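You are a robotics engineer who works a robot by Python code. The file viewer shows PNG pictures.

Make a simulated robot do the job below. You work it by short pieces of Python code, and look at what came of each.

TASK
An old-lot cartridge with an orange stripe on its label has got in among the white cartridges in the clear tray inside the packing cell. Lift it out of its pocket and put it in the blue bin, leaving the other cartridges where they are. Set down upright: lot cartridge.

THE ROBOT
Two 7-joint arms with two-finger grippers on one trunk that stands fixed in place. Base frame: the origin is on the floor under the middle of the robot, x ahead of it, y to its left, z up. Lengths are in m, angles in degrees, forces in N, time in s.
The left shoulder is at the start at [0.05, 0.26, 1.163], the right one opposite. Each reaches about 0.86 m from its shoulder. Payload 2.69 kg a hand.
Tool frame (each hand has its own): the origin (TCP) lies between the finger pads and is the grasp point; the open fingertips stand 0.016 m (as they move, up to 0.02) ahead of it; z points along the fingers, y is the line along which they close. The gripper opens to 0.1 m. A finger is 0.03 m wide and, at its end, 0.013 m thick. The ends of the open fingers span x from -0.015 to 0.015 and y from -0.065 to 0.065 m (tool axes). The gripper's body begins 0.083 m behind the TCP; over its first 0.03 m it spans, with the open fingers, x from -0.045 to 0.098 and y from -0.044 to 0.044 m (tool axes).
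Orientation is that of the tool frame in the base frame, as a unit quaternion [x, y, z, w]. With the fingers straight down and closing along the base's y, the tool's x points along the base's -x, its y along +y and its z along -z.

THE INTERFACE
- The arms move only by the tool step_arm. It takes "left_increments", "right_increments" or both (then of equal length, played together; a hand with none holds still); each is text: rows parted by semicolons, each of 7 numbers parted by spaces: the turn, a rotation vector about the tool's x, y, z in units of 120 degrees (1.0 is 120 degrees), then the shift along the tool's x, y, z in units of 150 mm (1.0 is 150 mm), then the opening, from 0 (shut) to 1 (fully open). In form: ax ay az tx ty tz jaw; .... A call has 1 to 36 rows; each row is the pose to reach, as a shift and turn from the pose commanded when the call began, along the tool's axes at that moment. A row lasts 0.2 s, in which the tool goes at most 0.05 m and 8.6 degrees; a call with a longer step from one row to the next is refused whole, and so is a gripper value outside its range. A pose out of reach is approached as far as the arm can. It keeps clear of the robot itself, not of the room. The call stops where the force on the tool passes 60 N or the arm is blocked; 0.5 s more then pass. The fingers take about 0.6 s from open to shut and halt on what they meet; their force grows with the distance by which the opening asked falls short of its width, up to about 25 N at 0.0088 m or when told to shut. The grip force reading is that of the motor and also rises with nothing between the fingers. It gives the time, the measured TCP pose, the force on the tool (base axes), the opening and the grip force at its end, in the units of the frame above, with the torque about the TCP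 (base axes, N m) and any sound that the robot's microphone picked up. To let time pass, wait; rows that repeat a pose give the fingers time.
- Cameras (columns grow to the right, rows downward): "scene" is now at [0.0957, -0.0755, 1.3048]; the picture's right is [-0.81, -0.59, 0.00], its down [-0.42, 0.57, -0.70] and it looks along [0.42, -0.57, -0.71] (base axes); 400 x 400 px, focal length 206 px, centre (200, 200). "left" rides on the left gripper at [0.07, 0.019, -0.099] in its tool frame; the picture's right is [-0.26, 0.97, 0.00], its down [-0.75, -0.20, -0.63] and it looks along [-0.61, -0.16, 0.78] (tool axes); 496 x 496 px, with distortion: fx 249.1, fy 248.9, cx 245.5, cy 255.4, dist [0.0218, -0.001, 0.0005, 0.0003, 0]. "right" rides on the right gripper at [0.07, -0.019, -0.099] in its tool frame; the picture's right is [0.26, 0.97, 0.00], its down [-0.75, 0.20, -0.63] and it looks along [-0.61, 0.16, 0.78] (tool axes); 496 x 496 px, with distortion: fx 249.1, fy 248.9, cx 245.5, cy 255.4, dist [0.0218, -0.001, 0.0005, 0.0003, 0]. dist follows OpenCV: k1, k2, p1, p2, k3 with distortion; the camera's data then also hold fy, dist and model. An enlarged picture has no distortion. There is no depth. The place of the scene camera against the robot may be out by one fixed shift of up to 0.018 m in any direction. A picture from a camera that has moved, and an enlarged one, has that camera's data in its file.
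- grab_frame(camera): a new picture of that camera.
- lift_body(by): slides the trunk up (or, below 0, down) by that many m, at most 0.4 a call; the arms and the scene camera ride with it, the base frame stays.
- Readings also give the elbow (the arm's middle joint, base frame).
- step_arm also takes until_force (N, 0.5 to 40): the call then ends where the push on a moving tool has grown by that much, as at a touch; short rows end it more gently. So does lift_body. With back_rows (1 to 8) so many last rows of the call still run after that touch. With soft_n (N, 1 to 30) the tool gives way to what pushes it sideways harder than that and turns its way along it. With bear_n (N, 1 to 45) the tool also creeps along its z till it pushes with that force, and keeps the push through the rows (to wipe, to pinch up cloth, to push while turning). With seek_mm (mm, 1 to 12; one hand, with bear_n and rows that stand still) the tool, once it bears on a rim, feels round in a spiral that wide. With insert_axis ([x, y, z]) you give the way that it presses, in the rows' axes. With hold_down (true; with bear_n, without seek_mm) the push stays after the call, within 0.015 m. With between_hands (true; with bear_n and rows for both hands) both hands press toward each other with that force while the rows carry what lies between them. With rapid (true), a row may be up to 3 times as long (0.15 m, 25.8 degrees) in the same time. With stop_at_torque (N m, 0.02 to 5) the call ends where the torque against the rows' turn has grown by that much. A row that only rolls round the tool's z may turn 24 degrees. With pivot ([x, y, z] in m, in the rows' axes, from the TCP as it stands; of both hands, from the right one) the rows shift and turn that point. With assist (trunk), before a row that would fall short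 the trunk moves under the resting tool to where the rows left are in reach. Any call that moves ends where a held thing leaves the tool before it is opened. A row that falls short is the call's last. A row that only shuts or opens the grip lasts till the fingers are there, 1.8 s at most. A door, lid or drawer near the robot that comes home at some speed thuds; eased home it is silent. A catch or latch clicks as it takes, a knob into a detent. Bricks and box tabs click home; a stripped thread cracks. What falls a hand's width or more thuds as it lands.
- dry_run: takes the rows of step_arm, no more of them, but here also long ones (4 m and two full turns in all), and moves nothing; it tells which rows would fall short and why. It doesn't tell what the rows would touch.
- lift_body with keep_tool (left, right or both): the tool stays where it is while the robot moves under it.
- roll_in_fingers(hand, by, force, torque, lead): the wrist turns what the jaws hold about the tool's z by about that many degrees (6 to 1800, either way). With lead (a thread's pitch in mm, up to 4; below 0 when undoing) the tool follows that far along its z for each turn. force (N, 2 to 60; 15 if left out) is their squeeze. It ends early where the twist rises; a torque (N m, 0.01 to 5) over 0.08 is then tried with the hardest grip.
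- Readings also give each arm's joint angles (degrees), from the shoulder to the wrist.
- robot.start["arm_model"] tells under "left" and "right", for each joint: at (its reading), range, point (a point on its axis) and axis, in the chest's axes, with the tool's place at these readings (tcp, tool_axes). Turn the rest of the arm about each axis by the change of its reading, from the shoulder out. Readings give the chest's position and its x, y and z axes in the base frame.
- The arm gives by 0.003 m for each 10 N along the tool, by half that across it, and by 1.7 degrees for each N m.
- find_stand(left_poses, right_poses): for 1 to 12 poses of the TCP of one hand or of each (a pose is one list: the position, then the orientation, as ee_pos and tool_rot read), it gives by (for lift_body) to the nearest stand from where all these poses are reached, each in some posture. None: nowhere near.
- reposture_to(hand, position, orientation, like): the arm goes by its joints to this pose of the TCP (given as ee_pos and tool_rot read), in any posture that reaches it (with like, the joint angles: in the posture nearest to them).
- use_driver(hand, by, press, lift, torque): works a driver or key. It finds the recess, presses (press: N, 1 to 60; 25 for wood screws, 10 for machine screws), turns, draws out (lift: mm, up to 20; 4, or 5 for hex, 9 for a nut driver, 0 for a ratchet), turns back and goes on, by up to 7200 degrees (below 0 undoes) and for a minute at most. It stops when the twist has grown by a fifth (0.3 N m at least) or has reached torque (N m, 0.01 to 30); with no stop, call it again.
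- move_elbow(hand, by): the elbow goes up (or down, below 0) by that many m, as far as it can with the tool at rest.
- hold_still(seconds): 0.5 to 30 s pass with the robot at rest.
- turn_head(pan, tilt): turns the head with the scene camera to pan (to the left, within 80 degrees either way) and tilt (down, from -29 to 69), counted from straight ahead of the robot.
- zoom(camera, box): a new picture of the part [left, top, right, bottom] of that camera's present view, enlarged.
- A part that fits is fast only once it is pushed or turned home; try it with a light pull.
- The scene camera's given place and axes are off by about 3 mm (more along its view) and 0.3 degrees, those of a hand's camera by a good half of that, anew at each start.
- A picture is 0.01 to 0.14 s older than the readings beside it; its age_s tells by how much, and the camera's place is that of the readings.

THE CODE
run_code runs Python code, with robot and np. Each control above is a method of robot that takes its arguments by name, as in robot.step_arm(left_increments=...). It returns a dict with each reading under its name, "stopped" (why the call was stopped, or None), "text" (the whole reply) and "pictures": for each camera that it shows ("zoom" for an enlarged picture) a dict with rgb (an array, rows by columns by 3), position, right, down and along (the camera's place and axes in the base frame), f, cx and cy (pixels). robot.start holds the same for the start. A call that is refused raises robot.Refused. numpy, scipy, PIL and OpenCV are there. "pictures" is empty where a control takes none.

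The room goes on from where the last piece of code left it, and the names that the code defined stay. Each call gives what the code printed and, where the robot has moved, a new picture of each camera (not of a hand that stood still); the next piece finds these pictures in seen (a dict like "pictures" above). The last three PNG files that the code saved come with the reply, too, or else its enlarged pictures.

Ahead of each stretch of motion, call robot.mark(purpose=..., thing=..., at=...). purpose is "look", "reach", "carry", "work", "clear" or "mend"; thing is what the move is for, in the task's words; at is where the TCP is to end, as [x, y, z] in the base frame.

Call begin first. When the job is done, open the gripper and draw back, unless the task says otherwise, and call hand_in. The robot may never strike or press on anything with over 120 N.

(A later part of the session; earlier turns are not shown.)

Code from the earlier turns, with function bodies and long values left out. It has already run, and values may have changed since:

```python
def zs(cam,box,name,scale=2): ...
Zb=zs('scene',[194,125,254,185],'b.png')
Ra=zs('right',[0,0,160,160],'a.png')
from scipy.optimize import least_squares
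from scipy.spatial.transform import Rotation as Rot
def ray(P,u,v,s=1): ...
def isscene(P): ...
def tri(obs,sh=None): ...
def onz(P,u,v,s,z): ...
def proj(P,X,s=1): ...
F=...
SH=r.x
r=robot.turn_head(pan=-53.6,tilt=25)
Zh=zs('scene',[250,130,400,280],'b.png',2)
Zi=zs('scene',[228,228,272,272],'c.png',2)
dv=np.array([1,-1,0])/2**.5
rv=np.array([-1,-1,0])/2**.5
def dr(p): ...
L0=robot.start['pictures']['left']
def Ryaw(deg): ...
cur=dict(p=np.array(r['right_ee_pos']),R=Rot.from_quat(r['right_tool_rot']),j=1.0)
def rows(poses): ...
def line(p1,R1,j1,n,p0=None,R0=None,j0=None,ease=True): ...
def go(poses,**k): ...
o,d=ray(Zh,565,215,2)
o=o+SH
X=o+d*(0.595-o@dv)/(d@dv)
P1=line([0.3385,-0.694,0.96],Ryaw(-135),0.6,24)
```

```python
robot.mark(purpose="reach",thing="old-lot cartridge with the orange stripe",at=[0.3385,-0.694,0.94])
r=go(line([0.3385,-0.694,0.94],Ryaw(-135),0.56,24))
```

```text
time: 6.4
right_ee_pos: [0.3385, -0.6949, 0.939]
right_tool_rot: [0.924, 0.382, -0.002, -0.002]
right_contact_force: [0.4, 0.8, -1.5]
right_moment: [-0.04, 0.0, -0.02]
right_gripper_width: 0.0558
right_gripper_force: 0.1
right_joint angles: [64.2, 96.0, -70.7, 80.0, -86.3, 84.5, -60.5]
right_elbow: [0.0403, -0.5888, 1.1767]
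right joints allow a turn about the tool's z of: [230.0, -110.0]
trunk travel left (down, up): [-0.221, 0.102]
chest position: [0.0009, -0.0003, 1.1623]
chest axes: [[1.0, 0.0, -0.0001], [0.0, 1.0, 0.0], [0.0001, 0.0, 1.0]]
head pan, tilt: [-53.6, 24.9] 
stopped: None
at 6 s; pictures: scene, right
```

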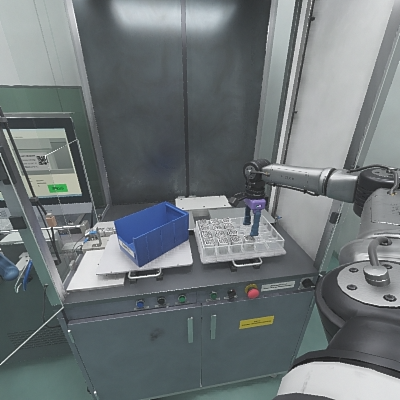

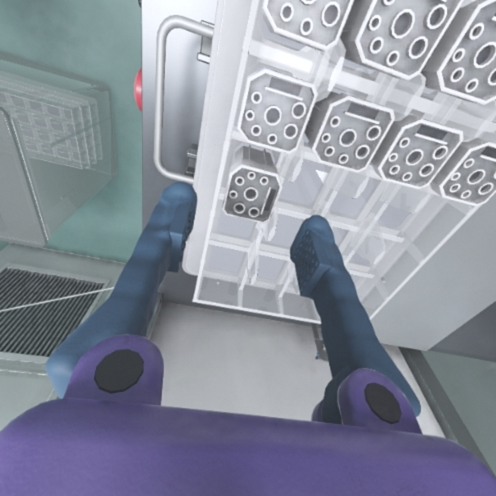

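```python
Rc=zs('right',[160,120,350,310],'a.png',2)
Rd=zs('right',[205,135,305,235],'b.png',2)
Zj=zs('scene',[228,208,282,262],'c.png',3)
print({a:b for a,b in Rc.items() if a!='rgb'})
```

```text
{'position': array([ 0.376 , -0.6345,  1.0391]), 'right': array([ 0.8639, -0.5038, -0.0063]), 'down': array([-0.3874, -0.6722,  0.6308]), 'along': array([-0.322 , -0.5425, -0.7759]), 'f': 652.4, 'cx': 223.3, 'cy': 352.9, 'age_s': 0.048}
at 6 s; pictures: a.png, b.png, c.png
```

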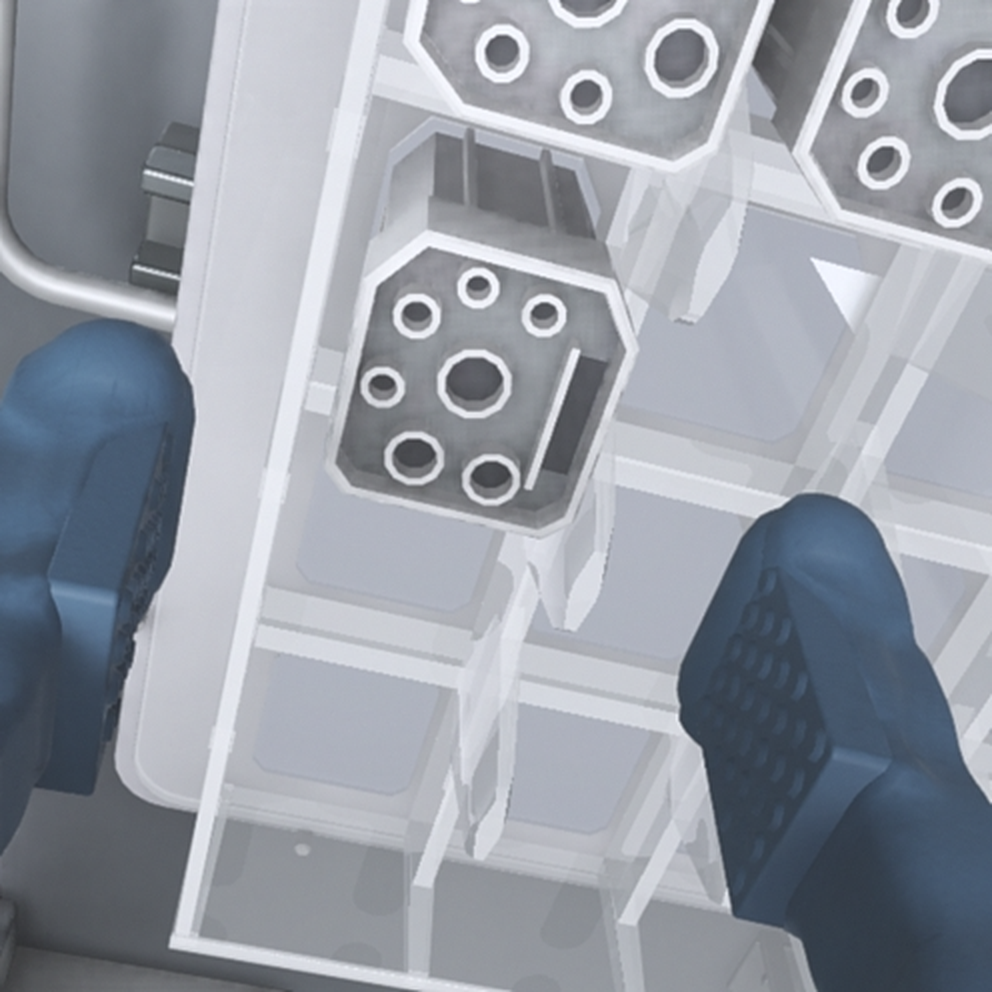

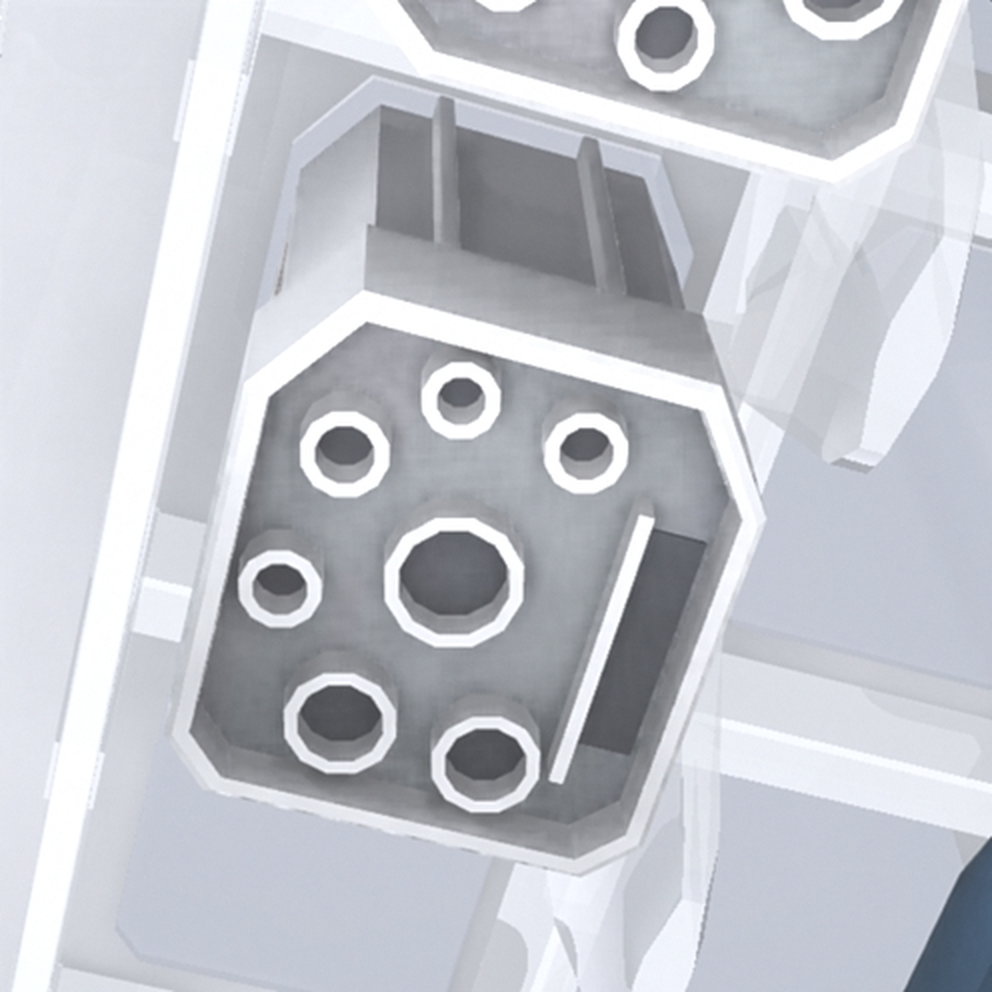

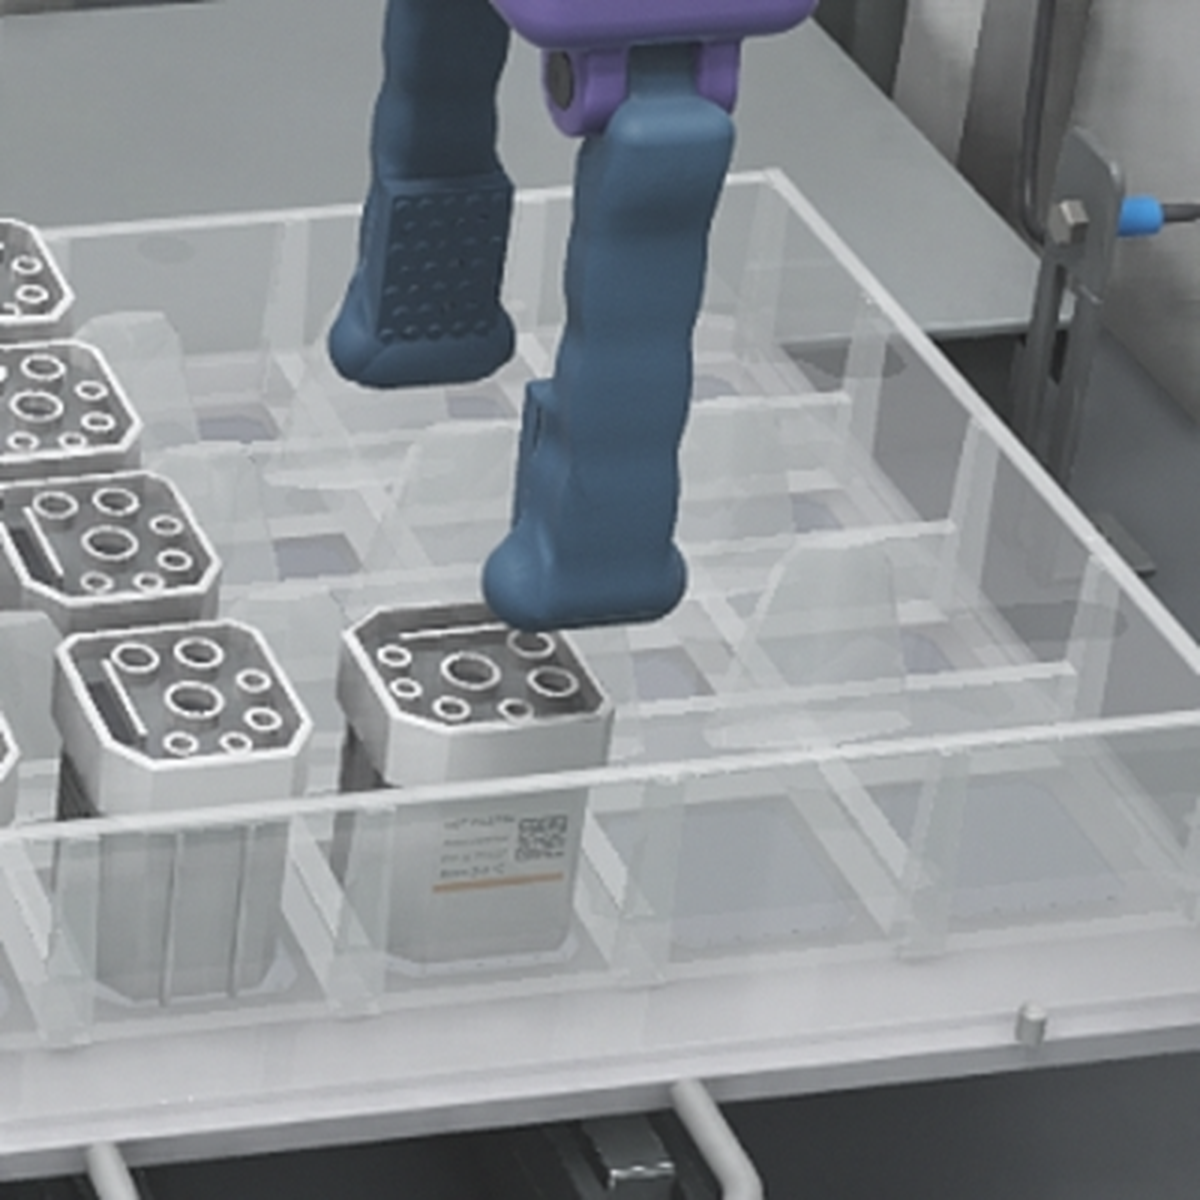

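```python
G={'ctr':[(Zj,471,671,3),(Rd,454,581,2)],
's1':[(Zj,394,656,3),(Rd,586,453,2)],
's2':[(Zj,405,688,3),(Rd,461,400,2)],
's3':[(Zj,452,708,3),(Rd,344,453,2)],
'b1':[(Zj,552,682,3),(Rd,340,722,2)],
'k1':[(Zj,416,730,3),(Rd,245,382,2)],
'k2':[(Zj,385,714,3),(Rd,362,291,2)],
'k3':[(Zj,341,633,3),(Rd,720,386,2)],
'k4':[(Zj,371,609,3),(Rd,765,518,2)],
'k5':[(Zj,596,720,3),(Rd,171,738,2)],
'k6':[(Zj,612,706,3),(Rd,209,790,2)],
'headbot':[(Zj,385,787,3),(Rd,369,226,2)],
'trayFR':[(Zh,182,588,2),(Rc,181,941,2)],
'c31':[(Zj,195,699,3),(seen['right'],273,115.5,1)],
'c32':[(Zj,110,543,3),(seen['right'],348,138,1)],
'c22':[(Zb,361,327,2),(Ra,138,796,2),(seen['right'],403,23,1)],
}
for k,o in G.items():
    X,e=tri(o);print(k,X,dr(X),np.linalg.norm(e).round(4))
print(tri(G['c22'][1:]))
allF=list(F.values())+list(G.values())
r2=least_squares(lambda sh:np.concatenate([tri(o,sh)[1] for o in allF]),SH);print('shift',r2.x)
def plane(P,a,b,s):
    o,d1=ray(P,*a,s);_,d2=ray(P,*b,s)
    if isscene(P):o=o+SH
    n=np.cross(d1,d2);return o,n/np.linalg.norm(n)
def onplane(P,u,v,s,pl):
    o,d=ray(P,u,v,s)
    if isscene(P):o=o+SH
    return o+d*((pl[0]-o)@pl[1])/(d@pl[1])
pl=plane(Zj,(0,835),(1200,715),3)
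for uv in ((235,0),(135,490),(35,992)): print('rim',dr(onplane(Rd,*uv,2,pl)))
pl=plane(Zj,(245,597),(880,542),3)
for uv in ((687,315),(565,625),(478,856)): print('fin',dr(onplane(Rc,*uv,2,pl)))
zt=np.mean([tri(G[k])[0][2] for k in ('k1','k2','k3','k4','k5','k6')]);print(zt)
O=np.array([dr(onz(Rd,u,v,2,zt)) for u,v in ((245,382),(362,291),(720,386),(765,518),(640,848),(578,875),(209,790),(171,738))]);print(O)
print('tcp',dr(np.array(r['right_ee_pos'])))
print('foot',dr(tri([(Zj,383,950,3),(Rd,380,106,2)])[0]))
print('back pad top L',dr(tri([(Zj,390,193,3),(Rc,833,760,2)])[0]),'back pad bot L',dr(tri([(Zj,374,343,3),(Rc,778,566,2)])[0]))
print('front bulb',dr(tri([(Zj,522,585,3),(Rc,115,395,2)])[0]),'back bulb',dr(tri([(Zj,365,345,3),(Rc,815,560,2)])[0]))
```

```text
ctr [ 0.341  -0.6997  0.882 ] [0.7359 0.2537 0.882 ] 0.0
s1 [ 0.3531 -0.696   0.8821] [0.7419 0.2425 0.8821] 0.0003
s2 [ 0.3477 -0.6888  0.882 ] [0.733  0.2412 0.882 ] 0.0003
s3 [ 0.3392 -0.6882  0.8819] [0.7265 0.2468 0.8819] 0.0001
b1 [ 0.3287 -0.705   0.8819] [0.7309 0.2661 0.8819] 0.0001
k1 [ 0.3388 -0.6786  0.8842] [0.7194 0.2403 0.8842] 0.0036
k2 [ 0.3464 -0.679   0.8831] [0.725  0.2352 0.8831] 0.0009
k3 [ 0.3628 -0.6961  0.8827] [0.7487 0.2356 0.8827] 0.0005
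k4 [ 0.3616 -0.7055  0.8829] [0.7546 0.2432 0.8829] 0.0006
k5 [ 0.3181 -0.6996  0.8822] [0.7196 0.2697 0.8822] 0.0008
k6 [ 0.3178 -0.7048  0.8819] [0.7231 0.2736 0.8819] 0.0003
headbot [ 0.3458 -0.6801  0.8678] [0.7254 0.2364 0.8678] 0.0004
trayFR [ 0.2338 -0.7752  0.8741] [0.7134 0.3828 0.8741] 0.0007
c31 [ 0.3747 -0.6653  0.8818] [0.7354 0.2055 0.8818] 0.0003
c32 [ 0.4075 -0.6976  0.8822] [0.7814 0.2051 0.8822] 0.0008
c22 [ 0.4423 -0.6612  0.8815] [0.7803 0.1548 0.8815] 0.0031
(array([ 0.4447, -0.6637,  0.8743]), array([-0.0001, -0.    , -0.    ,  0.0001,  0.    ,  0.    ]))
shift [ 0.005   0.0127 -0.0034]
rim [0.7136 0.2234 0.8751]
rim [0.7136 0.2559 0.8753]
rim [0.7138 0.2994 0.8753]
fin [0.7582 0.237  0.885 ]
fin [0.7583 0.2853 0.8848]
fin [0.7592 0.3353 0.8839]
0.8828308816779518
[[0.7191 0.2435 0.8828]
 [0.7249 0.236  0.8828]
 [0.7487 0.2359 0.8828]
 [0.7546 0.2436 0.8828]
 [0.7545 0.27   0.8828]
 [0.7508 0.2733 0.8828]
 [0.723  0.2734 0.8828]
 [0.7196 0.27   0.8828]]
tcp [0.7307 0.252  0.939 ]
foot [0.726  0.2389 0.8329]
back pad top L [0.7609 0.241  0.9616] back pad bot L [0.763  0.242  0.9312]
front bulb [0.6978 0.2431 0.9263] back bulb [0.7678 0.2423 0.9278]
at 6 s; pictures: none, as the robot has not moved
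```

```python
Re=zs('right',[125,172,235,282],'a.png',2)
Rf=zs('right',[265,205,365,305],'b.png',2)
Lb=zs('left',[315,170,425,280],'c.png',2)
zt=0.8825
for uv in ((415,68),(835,183),(362,291),(720,386)): print(dr(onz(Rd,*uv,2,zt)))
for o in ([(Zj,335,592,3),(Rc,687,322,2)],[(Zj,880,542,3),(Rc,478,858,2)]):
    X,e=tri(o);print(dr(X),np.linalg.norm(e))
```

```text
[0.7248 0.2225 0.8825]
[0.7513 0.2223 0.8825]
[0.725  0.2361 0.8825]
[0.7488 0.236  0.8825]
[0.7589 0.238  0.884 ] 0.00036479830827474406
[0.7597 0.3375 0.8831] 0.0008300277393803924
at 6 s; pictures: a.png, b.png, c.png
```

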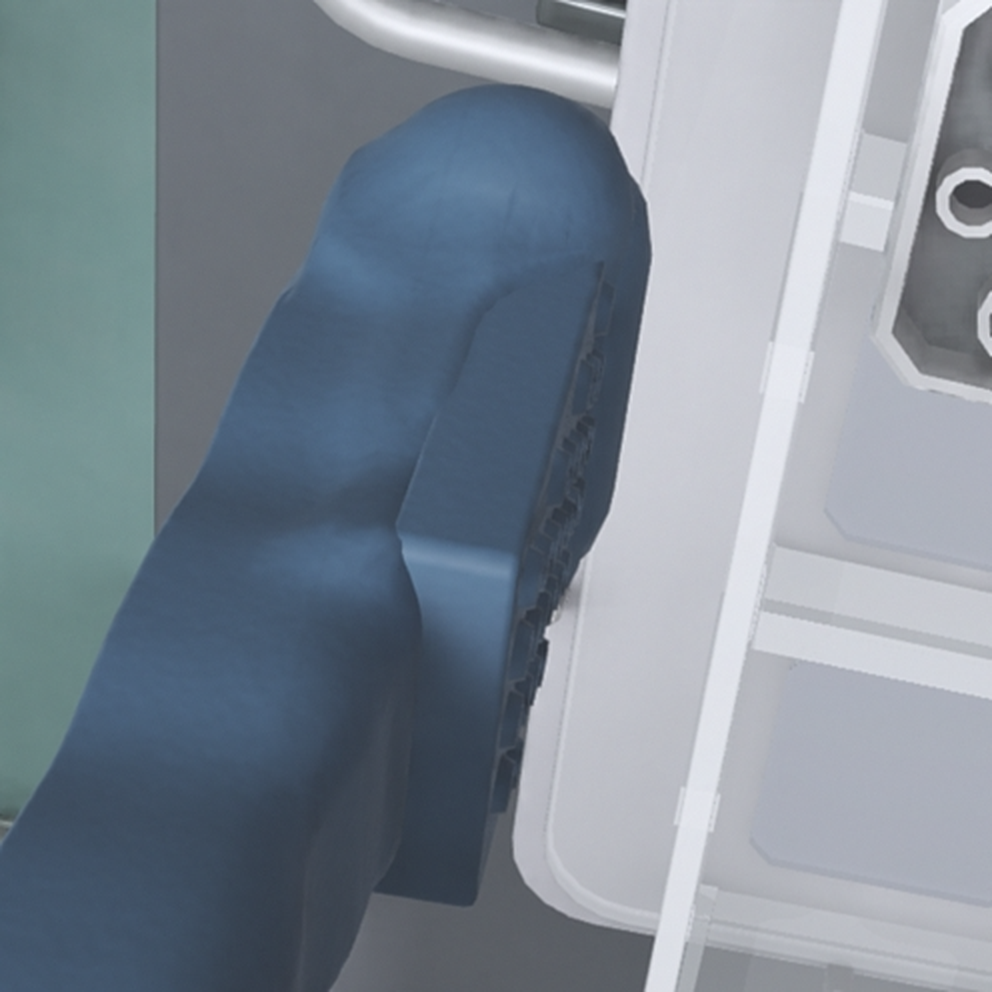

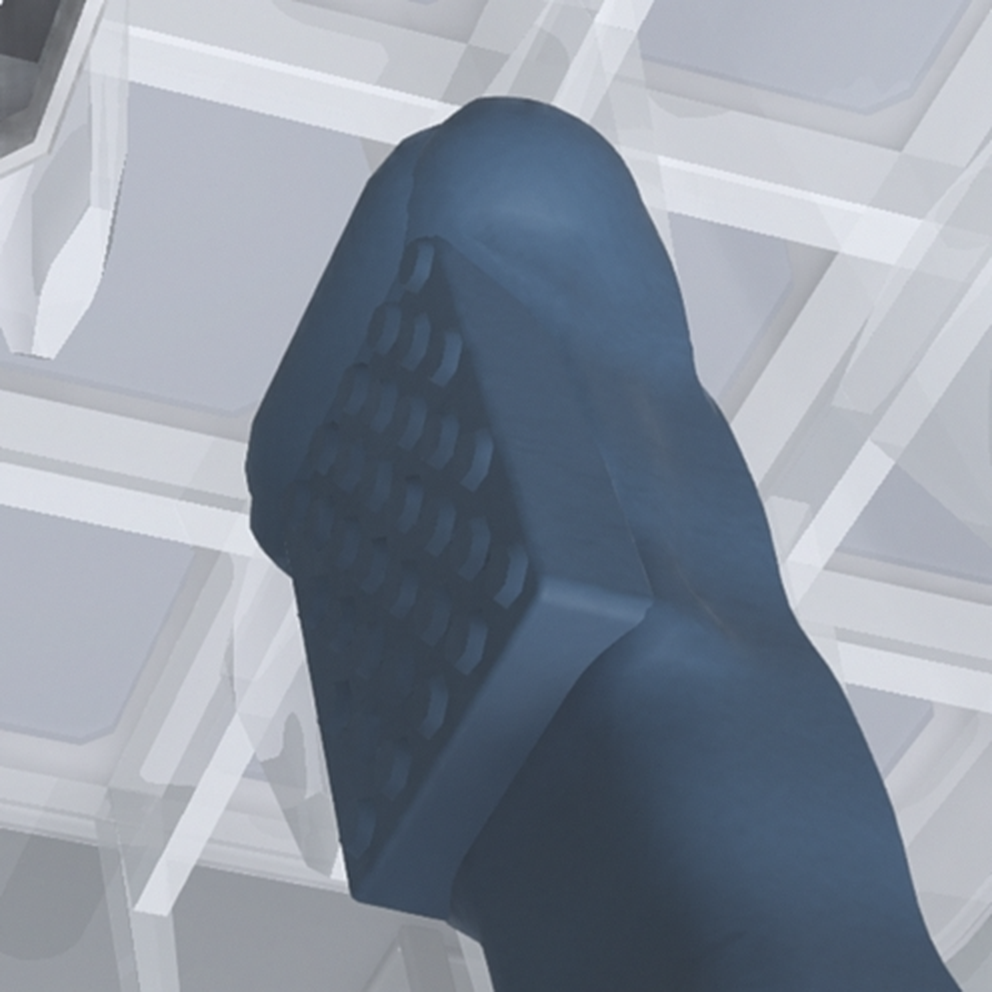

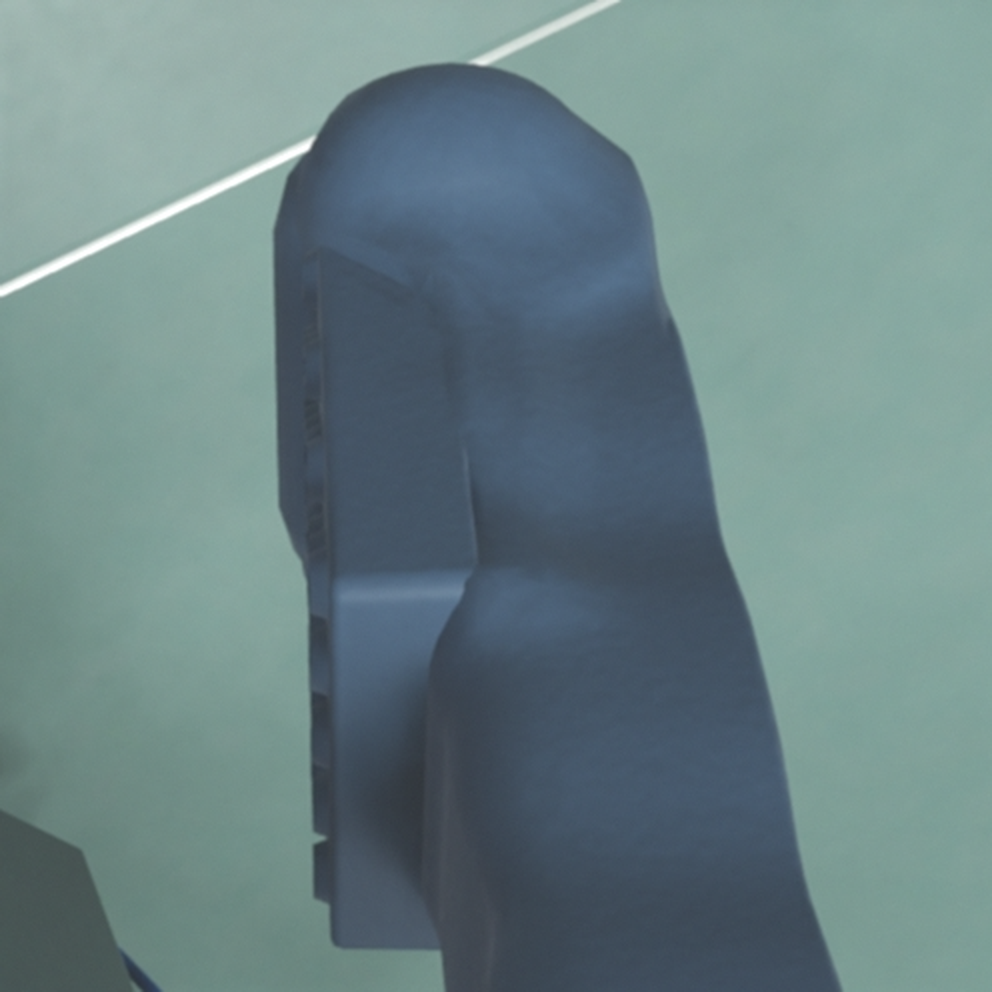

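```python
Rm=Rot.from_quat(r['right_tool_rot']);pm=np.array(r['right_ee_pos'])
def tool(X): return Rm.inv().apply(X-pm)
X,e=tri([(Zj,562,82,3),(seen['right'],120,370,1)]);print('hinge',tool(X),np.linalg.norm(e))
def tray_(P,u,v,s,R=None,p=None):
    R=Rm if R is None else R;p=pm if p is None else p
    o,d=ray(P,u,v,s)
    if isscene(P):o=o+SH
    return R.inv().apply(o-p),R.inv().apply(d)
def onx(P,u,v,s,x,R=None,p=None):
    o,d=tray_(P,u,v,s,R,p);return o+d*(x-o[0])/d[0]
for x in (0.012,0.015):print(onx(seen['right'],120,370,1,x),onx(seen['right'],384,402,1,x))
for x in (0.009,0.010,0.011):
    print('pad top',onx(Re,516,555,2,x),onx(Rf,540,585,2,x),'other side',onx(Re,476,903,2,-x),onx(Rf,355,898,2,-x))
    print('pad bot',onx(Re,601,263,2,x),onx(Rf,436,238,2,x))
RL=Rot.from_quat(robot.start['left_tool_rot']);pL=np.array(robot.start['left_ee_pos'])
print('left pad',onx(Lb,333,580,2,.01,RL,pL),onx(Lb,325,247,2,.01,RL,pL),onx(Lb,333,945,2,-.01,RL,pL))
def tang(name,P,u,v,s,R=None,p=None):
    o,d=tray_(P,u,v,s,R,p)
    print(name,[ (z,round(float(o[1]+d[1]*(z-o[2])/d[2]),4)) for z in (0.008,0.012,0.016,0.02)])
tang('front lip',Re,635,375,2);tang('back lip',Rf,312,290,2);tang('front outer',Re,350,158,2)
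tang('left lip',Lb,276,350,2,RL,pL)
tang('scene back bottom',Zj,430,386,3);tang('scene front bottom',Zj,590,627,3)
print('cart',[tool(onz(Rd,u,v,2,zt)) for u,v in ((245,382),(171,738),(765,518),(640,848),(362,291),(720,386),(209,790),(578,875))])
```

```text
hinge [ 0.0108 -0.0292 -0.0741] 0.000381213283201907
[ 0.012  -0.029  -0.0743] [ 0.012   0.034  -0.0743]
[ 0.015  -0.0284 -0.0757] [ 0.015   0.0313 -0.0756]
pad top [ 0.009  -0.0268 -0.0182] [ 0.009   0.0318 -0.0193] other side [-0.009  -0.0262 -0.0217] [-0.009   0.0302 -0.0221]
pad bot [ 0.009  -0.0276  0.0091] [0.009  0.0328 0.0086]
pad top [ 0.01   -0.0266 -0.0196] [ 0.01    0.031  -0.0206] other side [-0.01   -0.0263 -0.0207] [-0.01    0.0308 -0.0211]
pad bot [ 0.01   -0.0274  0.0073] [0.01   0.032  0.0068]
pad top [ 0.011  -0.0264 -0.0209] [ 0.011   0.0302 -0.0219] other side [-0.011  -0.0264 -0.0197] [-0.011   0.0314 -0.0201]
pad bot [ 0.011  -0.0273  0.0055] [0.011  0.0312 0.005 ]
left pad [ 0.01    0.0414 -0.023 ] [0.01   0.0491 0.0022] [-0.01    0.0413 -0.0235]
front lip [(0.008, -0.0249), (0.012, -0.0252), (0.016, -0.0255), (0.02, -0.0258)]
back lip [(0.008, 0.0275), (0.012, 0.0292), (0.016, 0.0308), (0.02, 0.0325)]
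front outer [(0.008, -0.0406), (0.012, -0.0415), (0.016, -0.0424), (0.02, -0.0433)]
left lip [(0.008, 0.0484), (0.012, 0.0496), (0.016, 0.0507), (0.02, 0.0519)]
scene back bottom [(0.008, 0.0181), (0.012, 0.0243), (0.016, 0.0304), (0.02, 0.0366)]
scene front bottom [(0.008, -0.0521), (0.012, -0.0467), (0.016, -0.0412), (0.02, -0.0358)]
cart [array([ 0.0085, -0.0113,  0.0565]), array([-0.018 , -0.0108,  0.0566]), array([0.0084, 0.0242, 0.0564]), array([-0.018 ,  0.0242,  0.0564]), array([ 0.0161, -0.0055,  0.0565]), array([0.0161, 0.0183, 0.0564]), array([-0.0214, -0.0073,  0.0566]), array([-0.0214,  0.0205,  0.0564])]
at 6 s; pictures: none, as the robot has not moved
```

```python
pl=(dv*0.759,dv)
for uv in ((788,550),(880,542),(742,640),(898,570),(905,680),(245,597),(335,592)): print(dr(onplane(Zj,*uv,3,pl)))
def W(d,r_,z): return dv*d+rv*r_+np.array([0,0,z])
print('cmd',dr(cur['p']),'meas',dr(pm))
robot.mark(purpose="reach",thing="old-lot cartridge with the orange stripe",at=[float(x) for x in W(0.735,0.255,0.894)])
r=go(line(W(0.7343,0.2545,0.907),Ryaw(-135),0.43,5))
print(dr(np.array(r['right_ee_pos'])))
Rg=zs('right',[160,160,340,340],'a.png',2)
Zk=zs('scene',[230,222,274,266],'b.png',3)
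```

```text
[0.759  0.3203 0.8841]
[0.759  0.3374 0.8841]
[0.759  0.3143 0.8658]
[0.759  0.3417 0.8778]
[0.759  0.3466 0.8538]
[0.759  0.2216 0.8845]
[0.759  0.2378 0.8838]
cmd [0.7301 0.2514 0.94  ] meas [0.7307 0.252  0.939 ]
time: 7.7
right_ee_pos: [0.3406, -0.7002, 0.9063]
right_tool_rot: [0.925, 0.381, -0.003, -0.004]
right_contact_force: [-0.4, 0.9, -0.5]
right_moment: [-0.01, 0.02, 0.01]
right_gripper_width: 0.0437
right_gripper_force: 0.0
right_joint angles: [61.5, 94.7, -73.5, 78.0, -85.2, 79.2, -61.6]
right_elbow: [0.0448, -0.5894, 1.1736]
right joints allow a turn about the tool's z of: [230.0, -110.0]
trunk travel left (down, up): [-0.221, 0.102]
chest position: [0.0008, -0.0003, 1.1623]
chest axes: [[1.0, 0.0, 0.0], [0.0, 1.0, 0.0], [0.0, 0.0, 1.0]]
head pan, tilt: [-53.6, 24.9] 
stopped: None
[0.736  0.2543 0.9063]
at 8 s; pictures: scene, right, a.png, b.png
```

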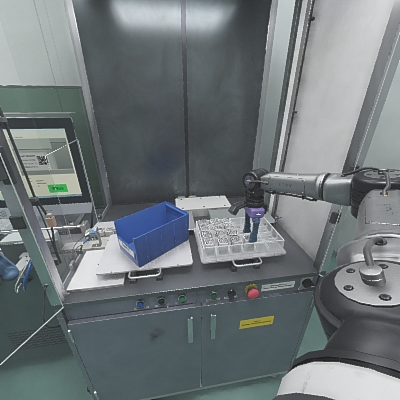

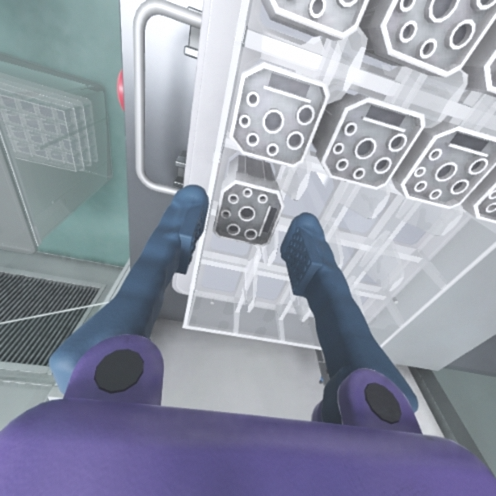

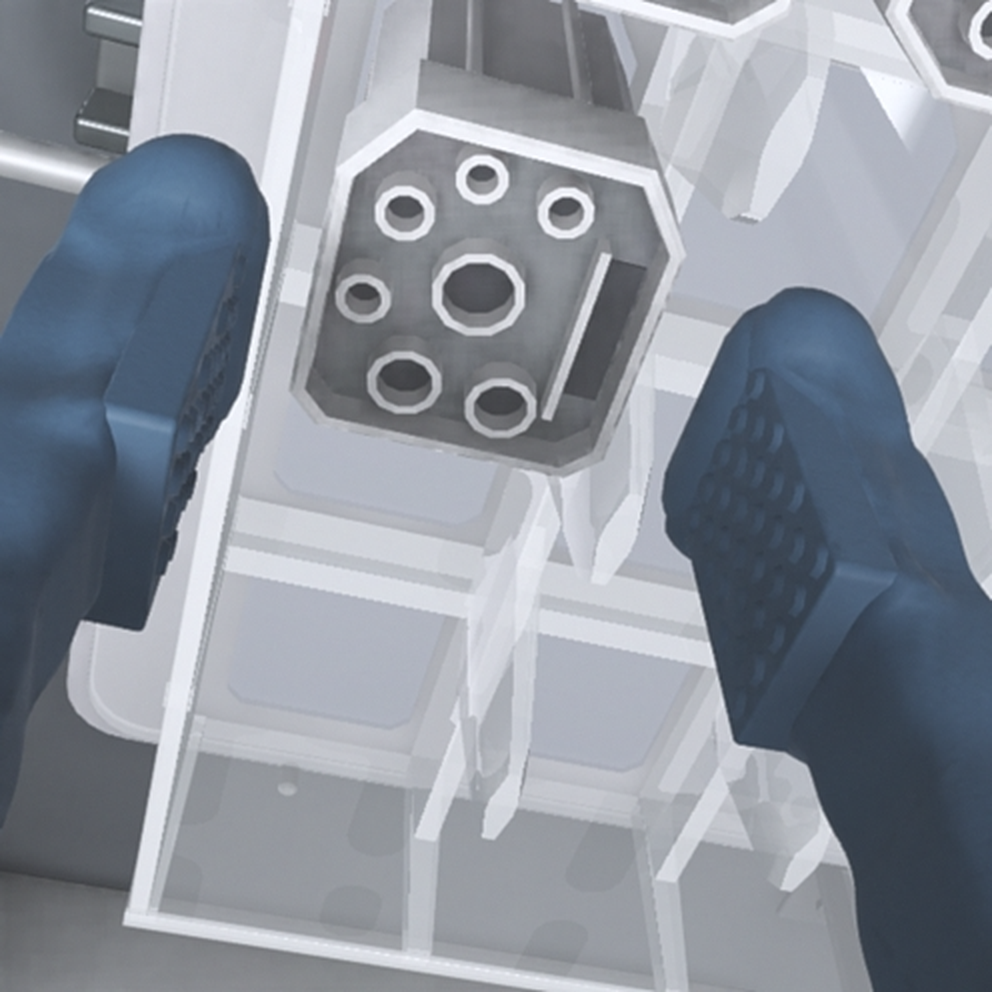

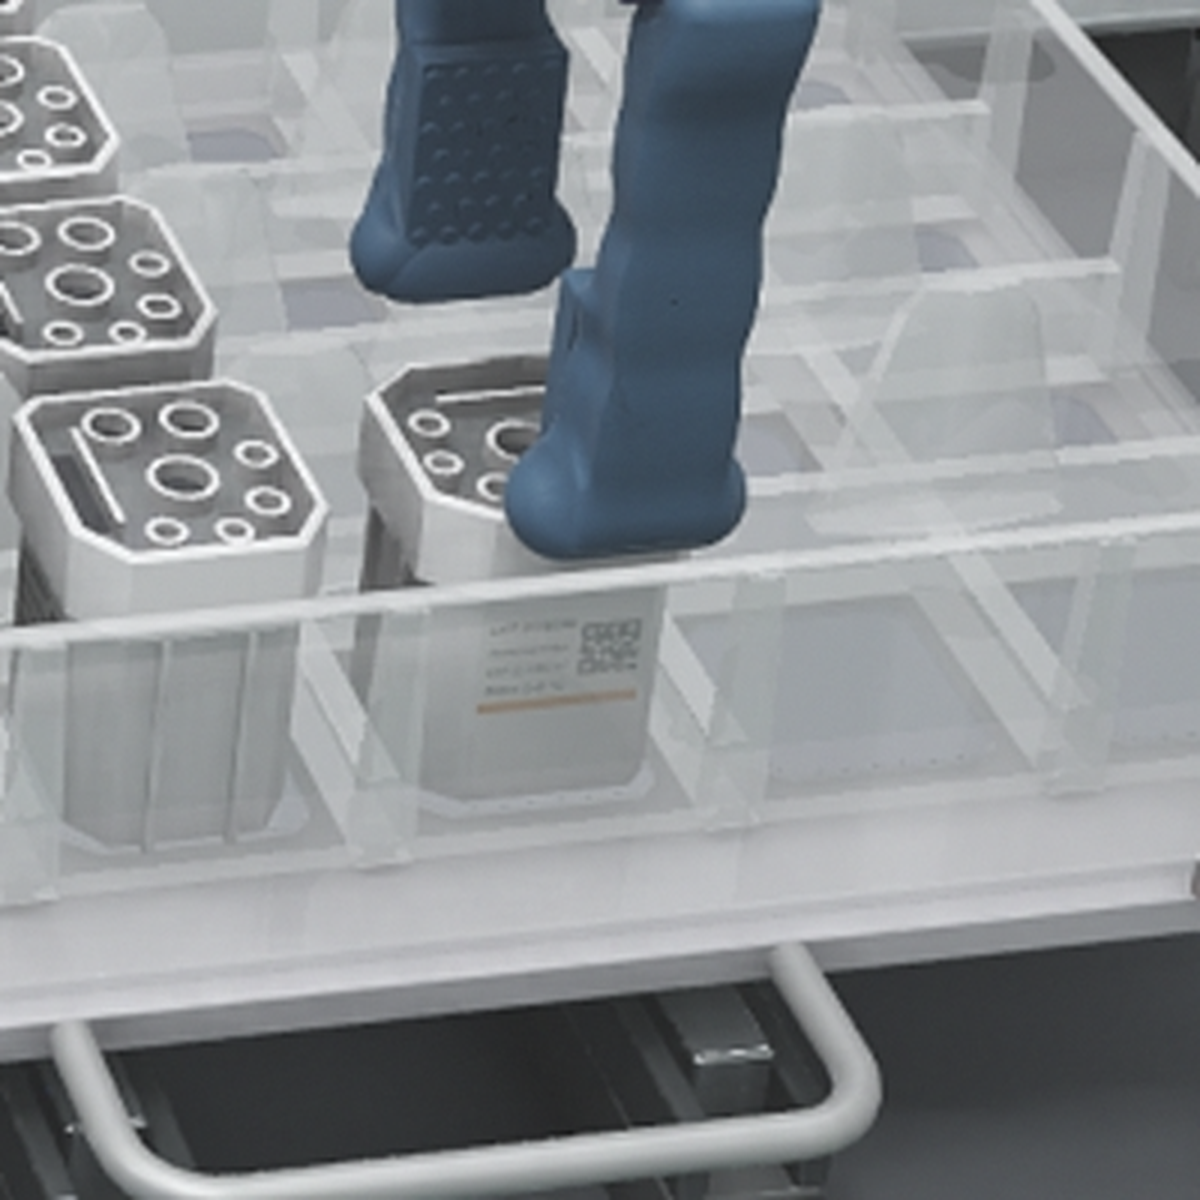

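```python
Rm=Rot.from_quat(r['right_tool_rot']);pm=np.array(r['right_ee_pos'])
for o in ([(Rd,454,581,2),(Rg,479,294,2)],[(Rd,362,291,2),(Rg,415,109,2)],[(Rd,765,518,2),(Rg,685,260,2)],[(Rc,171,946,2),(Rg,124,924,2)]):
    X,e=tri(o);print(dr(X),np.linalg.norm(e))
for o in ([(Zj,471,671,3),(Rg,479,294,2)],[(Zk,424,497,3),(Rg,415,109,2)],[(Zk,410,365,3),(Rg,685,260,2)]):
    X,e=tri(o);print(dr(X),np.linalg.norm(e))
for u,v in ((337,172),(292,388),(685,260),(604,457),(415,109),(658,172),(318,422),(560,475)): print(tool(onz(Rg,u,v,2,zt)))
print('pad top',onx(Rg,173,424,2,.0105),onx(Rg,836,568,2,.0105),onx(Rg,145,629,2,-.0105),onx(Rg,735,743,2,-.0105))
tang('front lip',Rg,254,325,2);tang('back lip',Rg,695,405,2)
print('fin L end',tool(onz(Rg,748,220,2,0.884)),'fin R',tool(onz(Rg,634,497,2,0.884)),tool(onz(Rg,600,584,2,0.884)))
```

```text
[0.7387 0.2631 0.8611] 2.3584355971451002e-05
[0.7266 0.2453 0.8553] 0.00028144886959032564
[0.7585 0.2493 0.8682] 0.00029436418995758745
[0.7113 0.3907 0.8686] 0.0004981685613043992
[0.7357 0.2528 0.8817] 0.0012210504366056668
[0.7248 0.2348 0.8825] 0.0008156654511833158
[0.7544 0.2433 0.8826] 0.0011930180444080485
[ 0.0121 -0.0167  0.0239]
[-0.0133 -0.0164  0.024 ]
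[0.012  0.0187 0.0236]
[-0.0132  0.0186  0.0237]
[ 0.0201 -0.011   0.0239]
[0.0201 0.0129 0.0236]
[-0.0169 -0.0129  0.024 ]
[-0.0169  0.0146  0.0237]
pad top [ 0.0105 -0.0251 -0.019 ] [ 0.0105  0.0259 -0.0195] [-0.0105 -0.0247 -0.0185] [-0.0105  0.0261 -0.0191]
front lip [(0.008, -0.0213), (0.012, -0.0214), (0.016, -0.0215), (0.02, -0.0216)]
back lip [(0.008, 0.0201), (0.012, 0.0216), (0.016, 0.0231), (0.02, 0.0245)]
fin L end [0.0184 0.0225 0.022 ] fin R [-0.0166  0.0231  0.0221] [-0.0299  0.0236  0.0221]
at 8 s; pictures: none, as the robot has not moved
```

```python
p0=cur['p'].copy()
pxy=p0+dv*0.0004-rv*0.0009
zs_=[0.904,0.901,0.899,0.8975,0.8965,0.8957,0.895,0.8943,0.8936,0.893,0.8924]
r=go([(np.array([pxy[0],pxy[1],z]),Ryaw(-135),0.43) for z in zs_],until_force=2.5)
print(dr(np.array(r['right_ee_pos'])))
Rh=zs('right',[160,160,340,340],'a.png',2)
Zl=zs('scene',[230,222,274,266],'b.png',3)
```

```text
time: 10.7
right_ee_pos: [0.3395, -0.699, 0.8922]
right_tool_rot: [0.925, 0.381, -0.003, -0.004]
right_contact_force: [-1.9, 0.7, 0.9]
right_moment: [0.03, 0.03, 0.05]
right_gripper_width: 0.0443
right_gripper_force: 1.3
right_joint angles: [60.4, 94.1, -74.6, 77.5, -84.8, 77.1, -61.7]
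right_elbow: [0.0503, -0.5916, 1.1709]
right joints allow a turn about the tool's z of: [230.0, -110.0]
trunk travel left (down, up): [-0.221, 0.102]
chest position: [0.0006, -0.0001, 1.1623]
chest axes: [[1.0, 0.0, 0.0002], [0.0, 1.0, -0.0002], [-0.0002, 0.0002, 1.0]]
head pan, tilt: [-53.6, 24.9]
stopped in row 11 (right hand): the force on the tool changed by as much as was asked; the commanded pose now lies on the row's line, as far along as the tool got 
stopped: stopped in row 11 (right hand): the force on the tool changed by as much as was asked; the commanded pose now lies on the row's line, as far along as the tool got
[0.7343 0.2542 0.8922]
at 11 s; pictures: scene, right, a.png, b.png
```

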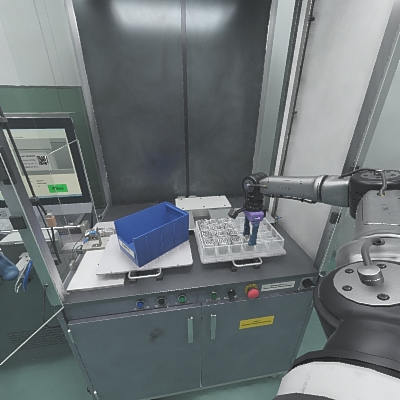

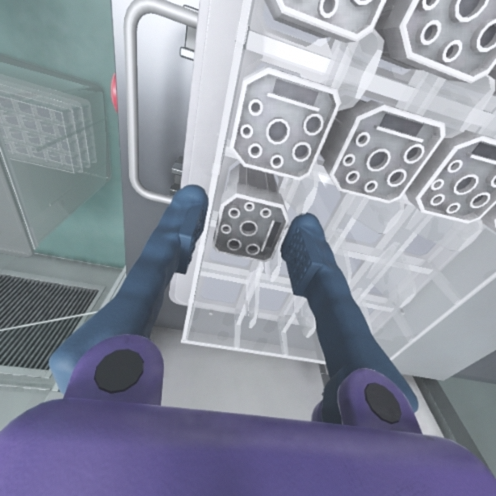

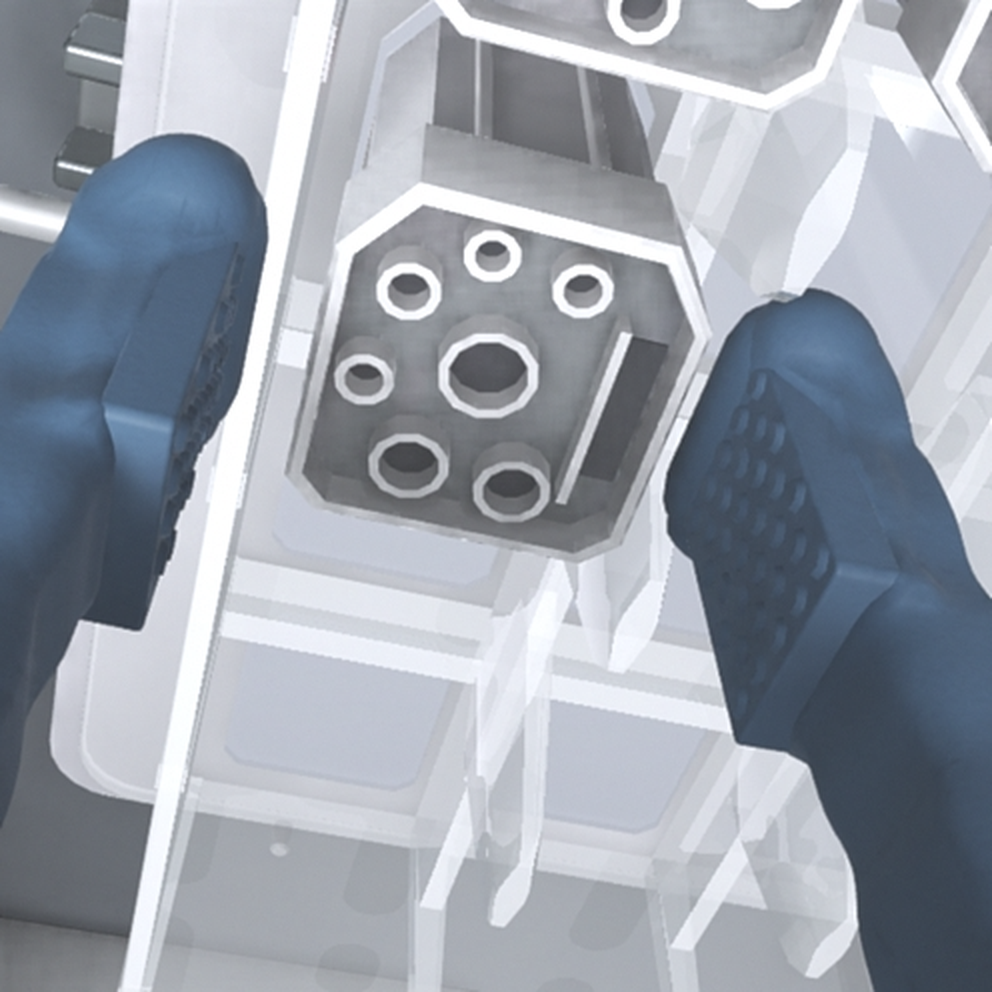

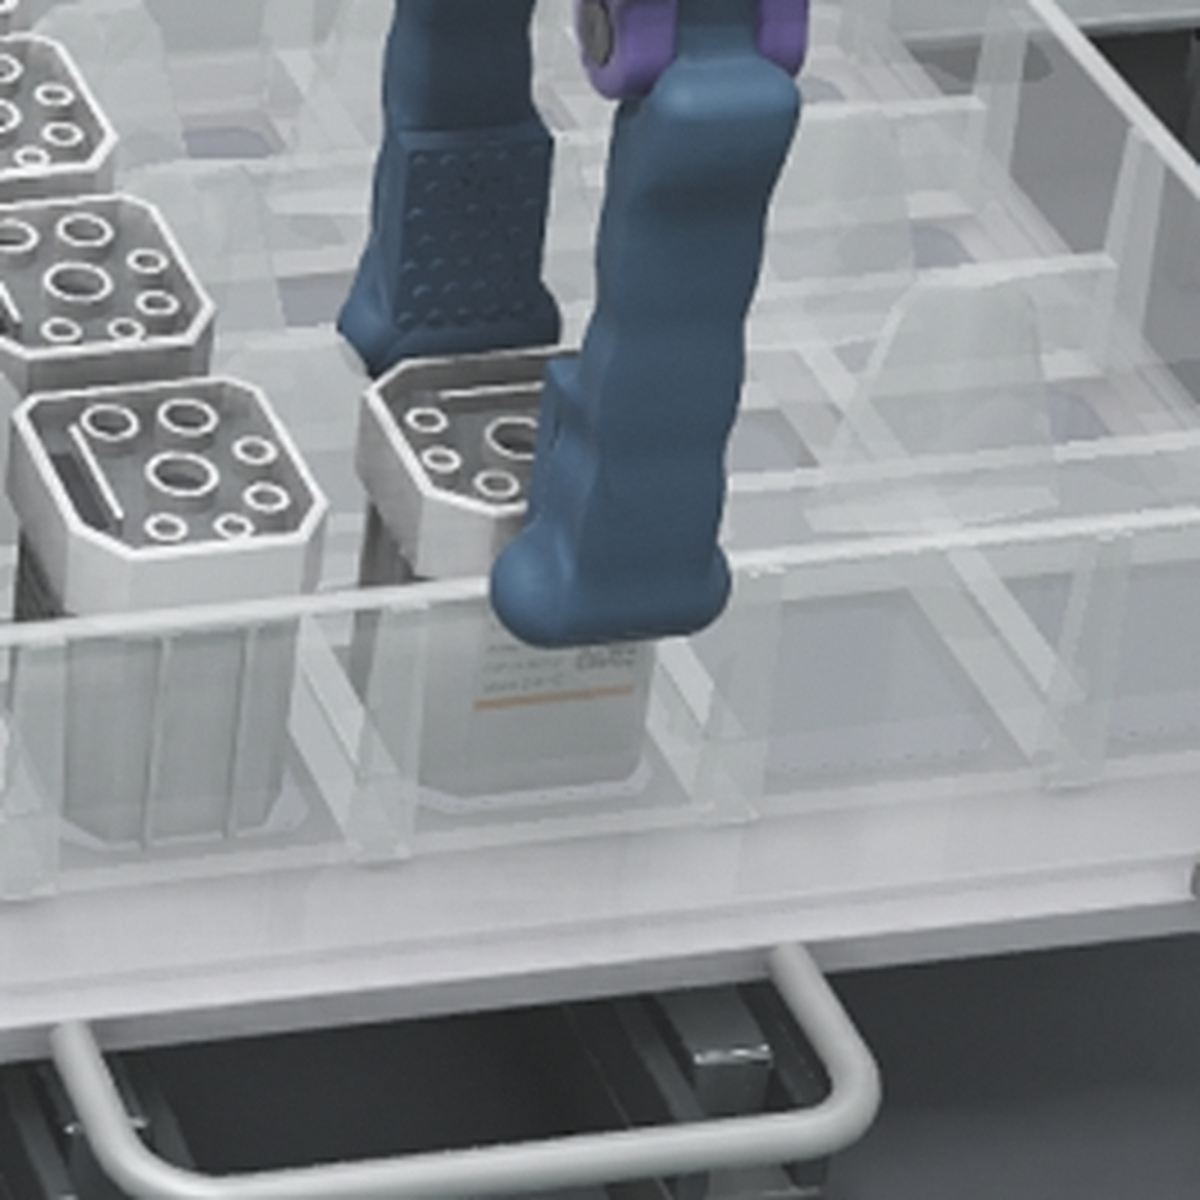

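```python
Rm=Rot.from_quat(r['right_tool_rot']);pm=np.array(r['right_ee_pos'])
for o in ([(Zl,426,420,3),(Rh,582,291,2)],[(Zl,421,493,3),(Rh,422,183,2)],[(Zl,406,361,3),(Rh,712,337,2)],[(Zl,362,391,3),(Rh,682,249,2)]):
    X,e=tri(o);print(dr(X),tool(X),np.linalg.norm(e))
for u,v in ((336,247),(286,473),(712,337),(622,546)): print(tool(onz(Rh,u,v,2,zt)))
pl=plane(Zl,(0,637),(1200,514),3)
for uv in ((297,125),(192,660),(140,950)): 
    X=onplane(Rh,*uv,2,pl);print('rim',dr(X),tool(X))
print('edges',tool(onz(Rh,280,125,2,X[2])),tool(onz(Rh,314,125,2,X[2])))
tang('front lip',Rh,251,325,2);tang('back lip',Rh,697,405,2)
```

```text
[0.7427 0.2418 0.882 ] [0.0125 0.0084 0.0101] 0.0006538388055436742
[0.7262 0.2351 0.8823] [ 0.0191 -0.0081  0.0099] 0.0005601776102011718
[0.7556 0.2432 0.8826] [0.0111 0.0213 0.0093] 0.0010524121195273333
[0.7497 0.235  0.8827] [0.0193 0.0154 0.0093] 0.0005477864603112071
[ 0.0118 -0.014   0.0098]
[-0.014  -0.0139  0.0099]
[0.0119 0.0213 0.0095]
[-0.0141  0.0214  0.0095]
rim [0.7147 0.2357 0.8747] [ 0.0185 -0.0195  0.0177]
rim [0.7144 0.3041 0.8754] [-0.0499 -0.0196  0.0171]
rim [0.7148 0.3654 0.8756] [-0.1112 -0.0189  0.0171]
edges [ 0.0185 -0.0209  0.0168] [ 0.0193 -0.018   0.0168]
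front lip [(0.008, -0.0199), (0.012, -0.02), (0.016, -0.0201), (0.02, -0.0202)]
back lip [(0.008, 0.0221), (0.012, 0.0236), (0.016, 0.025), (0.02, 0.0265)]
at 11 s; pictures: none, as the robot has not moved
```

```python
cur['R']=Ryaw(-135)
p1=cur['p']+dv*0.001+rv*0.0003+np.array([0,0,0.0017])
robot.mark(purpose="reach",thing="old-lot cartridge with the orange stripe",at=[float(x) for x in p1])
r=go([(p1,Ryaw(-135),j) for j in (0.43,0.39,0.35,0.30,0.30)])
print(dr(np.array(r['right_ee_pos'])))
Ri=zs('right',[160,160,340,340],'a.png',2)
Zm=zs('scene',[230,222,274,266],'b.png',3)
```

```text
time: 12.4
right_ee_pos: [0.3378, -0.6967, 0.8949]
right_tool_rot: [0.925, 0.381, -0.002, -0.001]
right_contact_force: [-8.1, 9.0, 0.8]
right_mean force: [-5.71, 5.88, 0.01]
right_moment: [0.05, -0.03, -0.01]
right_gripper_width: 0.0374
right_gripper_force: 20.4
right_joint angles: [60.3, 94.5, -74.5, 78.3, -84.9, 77.0, -61.2]
right_elbow: [0.0455, -0.5885, 1.1686]
right joints allow a turn about the tool's z of: [230.0, -110.0]
trunk travel left (down, up): [-0.221, 0.102]
chest position: [-0.0011, 0.0007, 1.1633]
chest axes: [[1.0, 0.0, 0.0008], [0.0, 1.0, -0.0009], [-0.0008, 0.0009, 1.0]]
head pan, tilt: [-53.6, 24.9] 
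stopped: None
[0.7315 0.2538 0.8949]
at 12 s; pictures: scene, right, a.png, b.png
```

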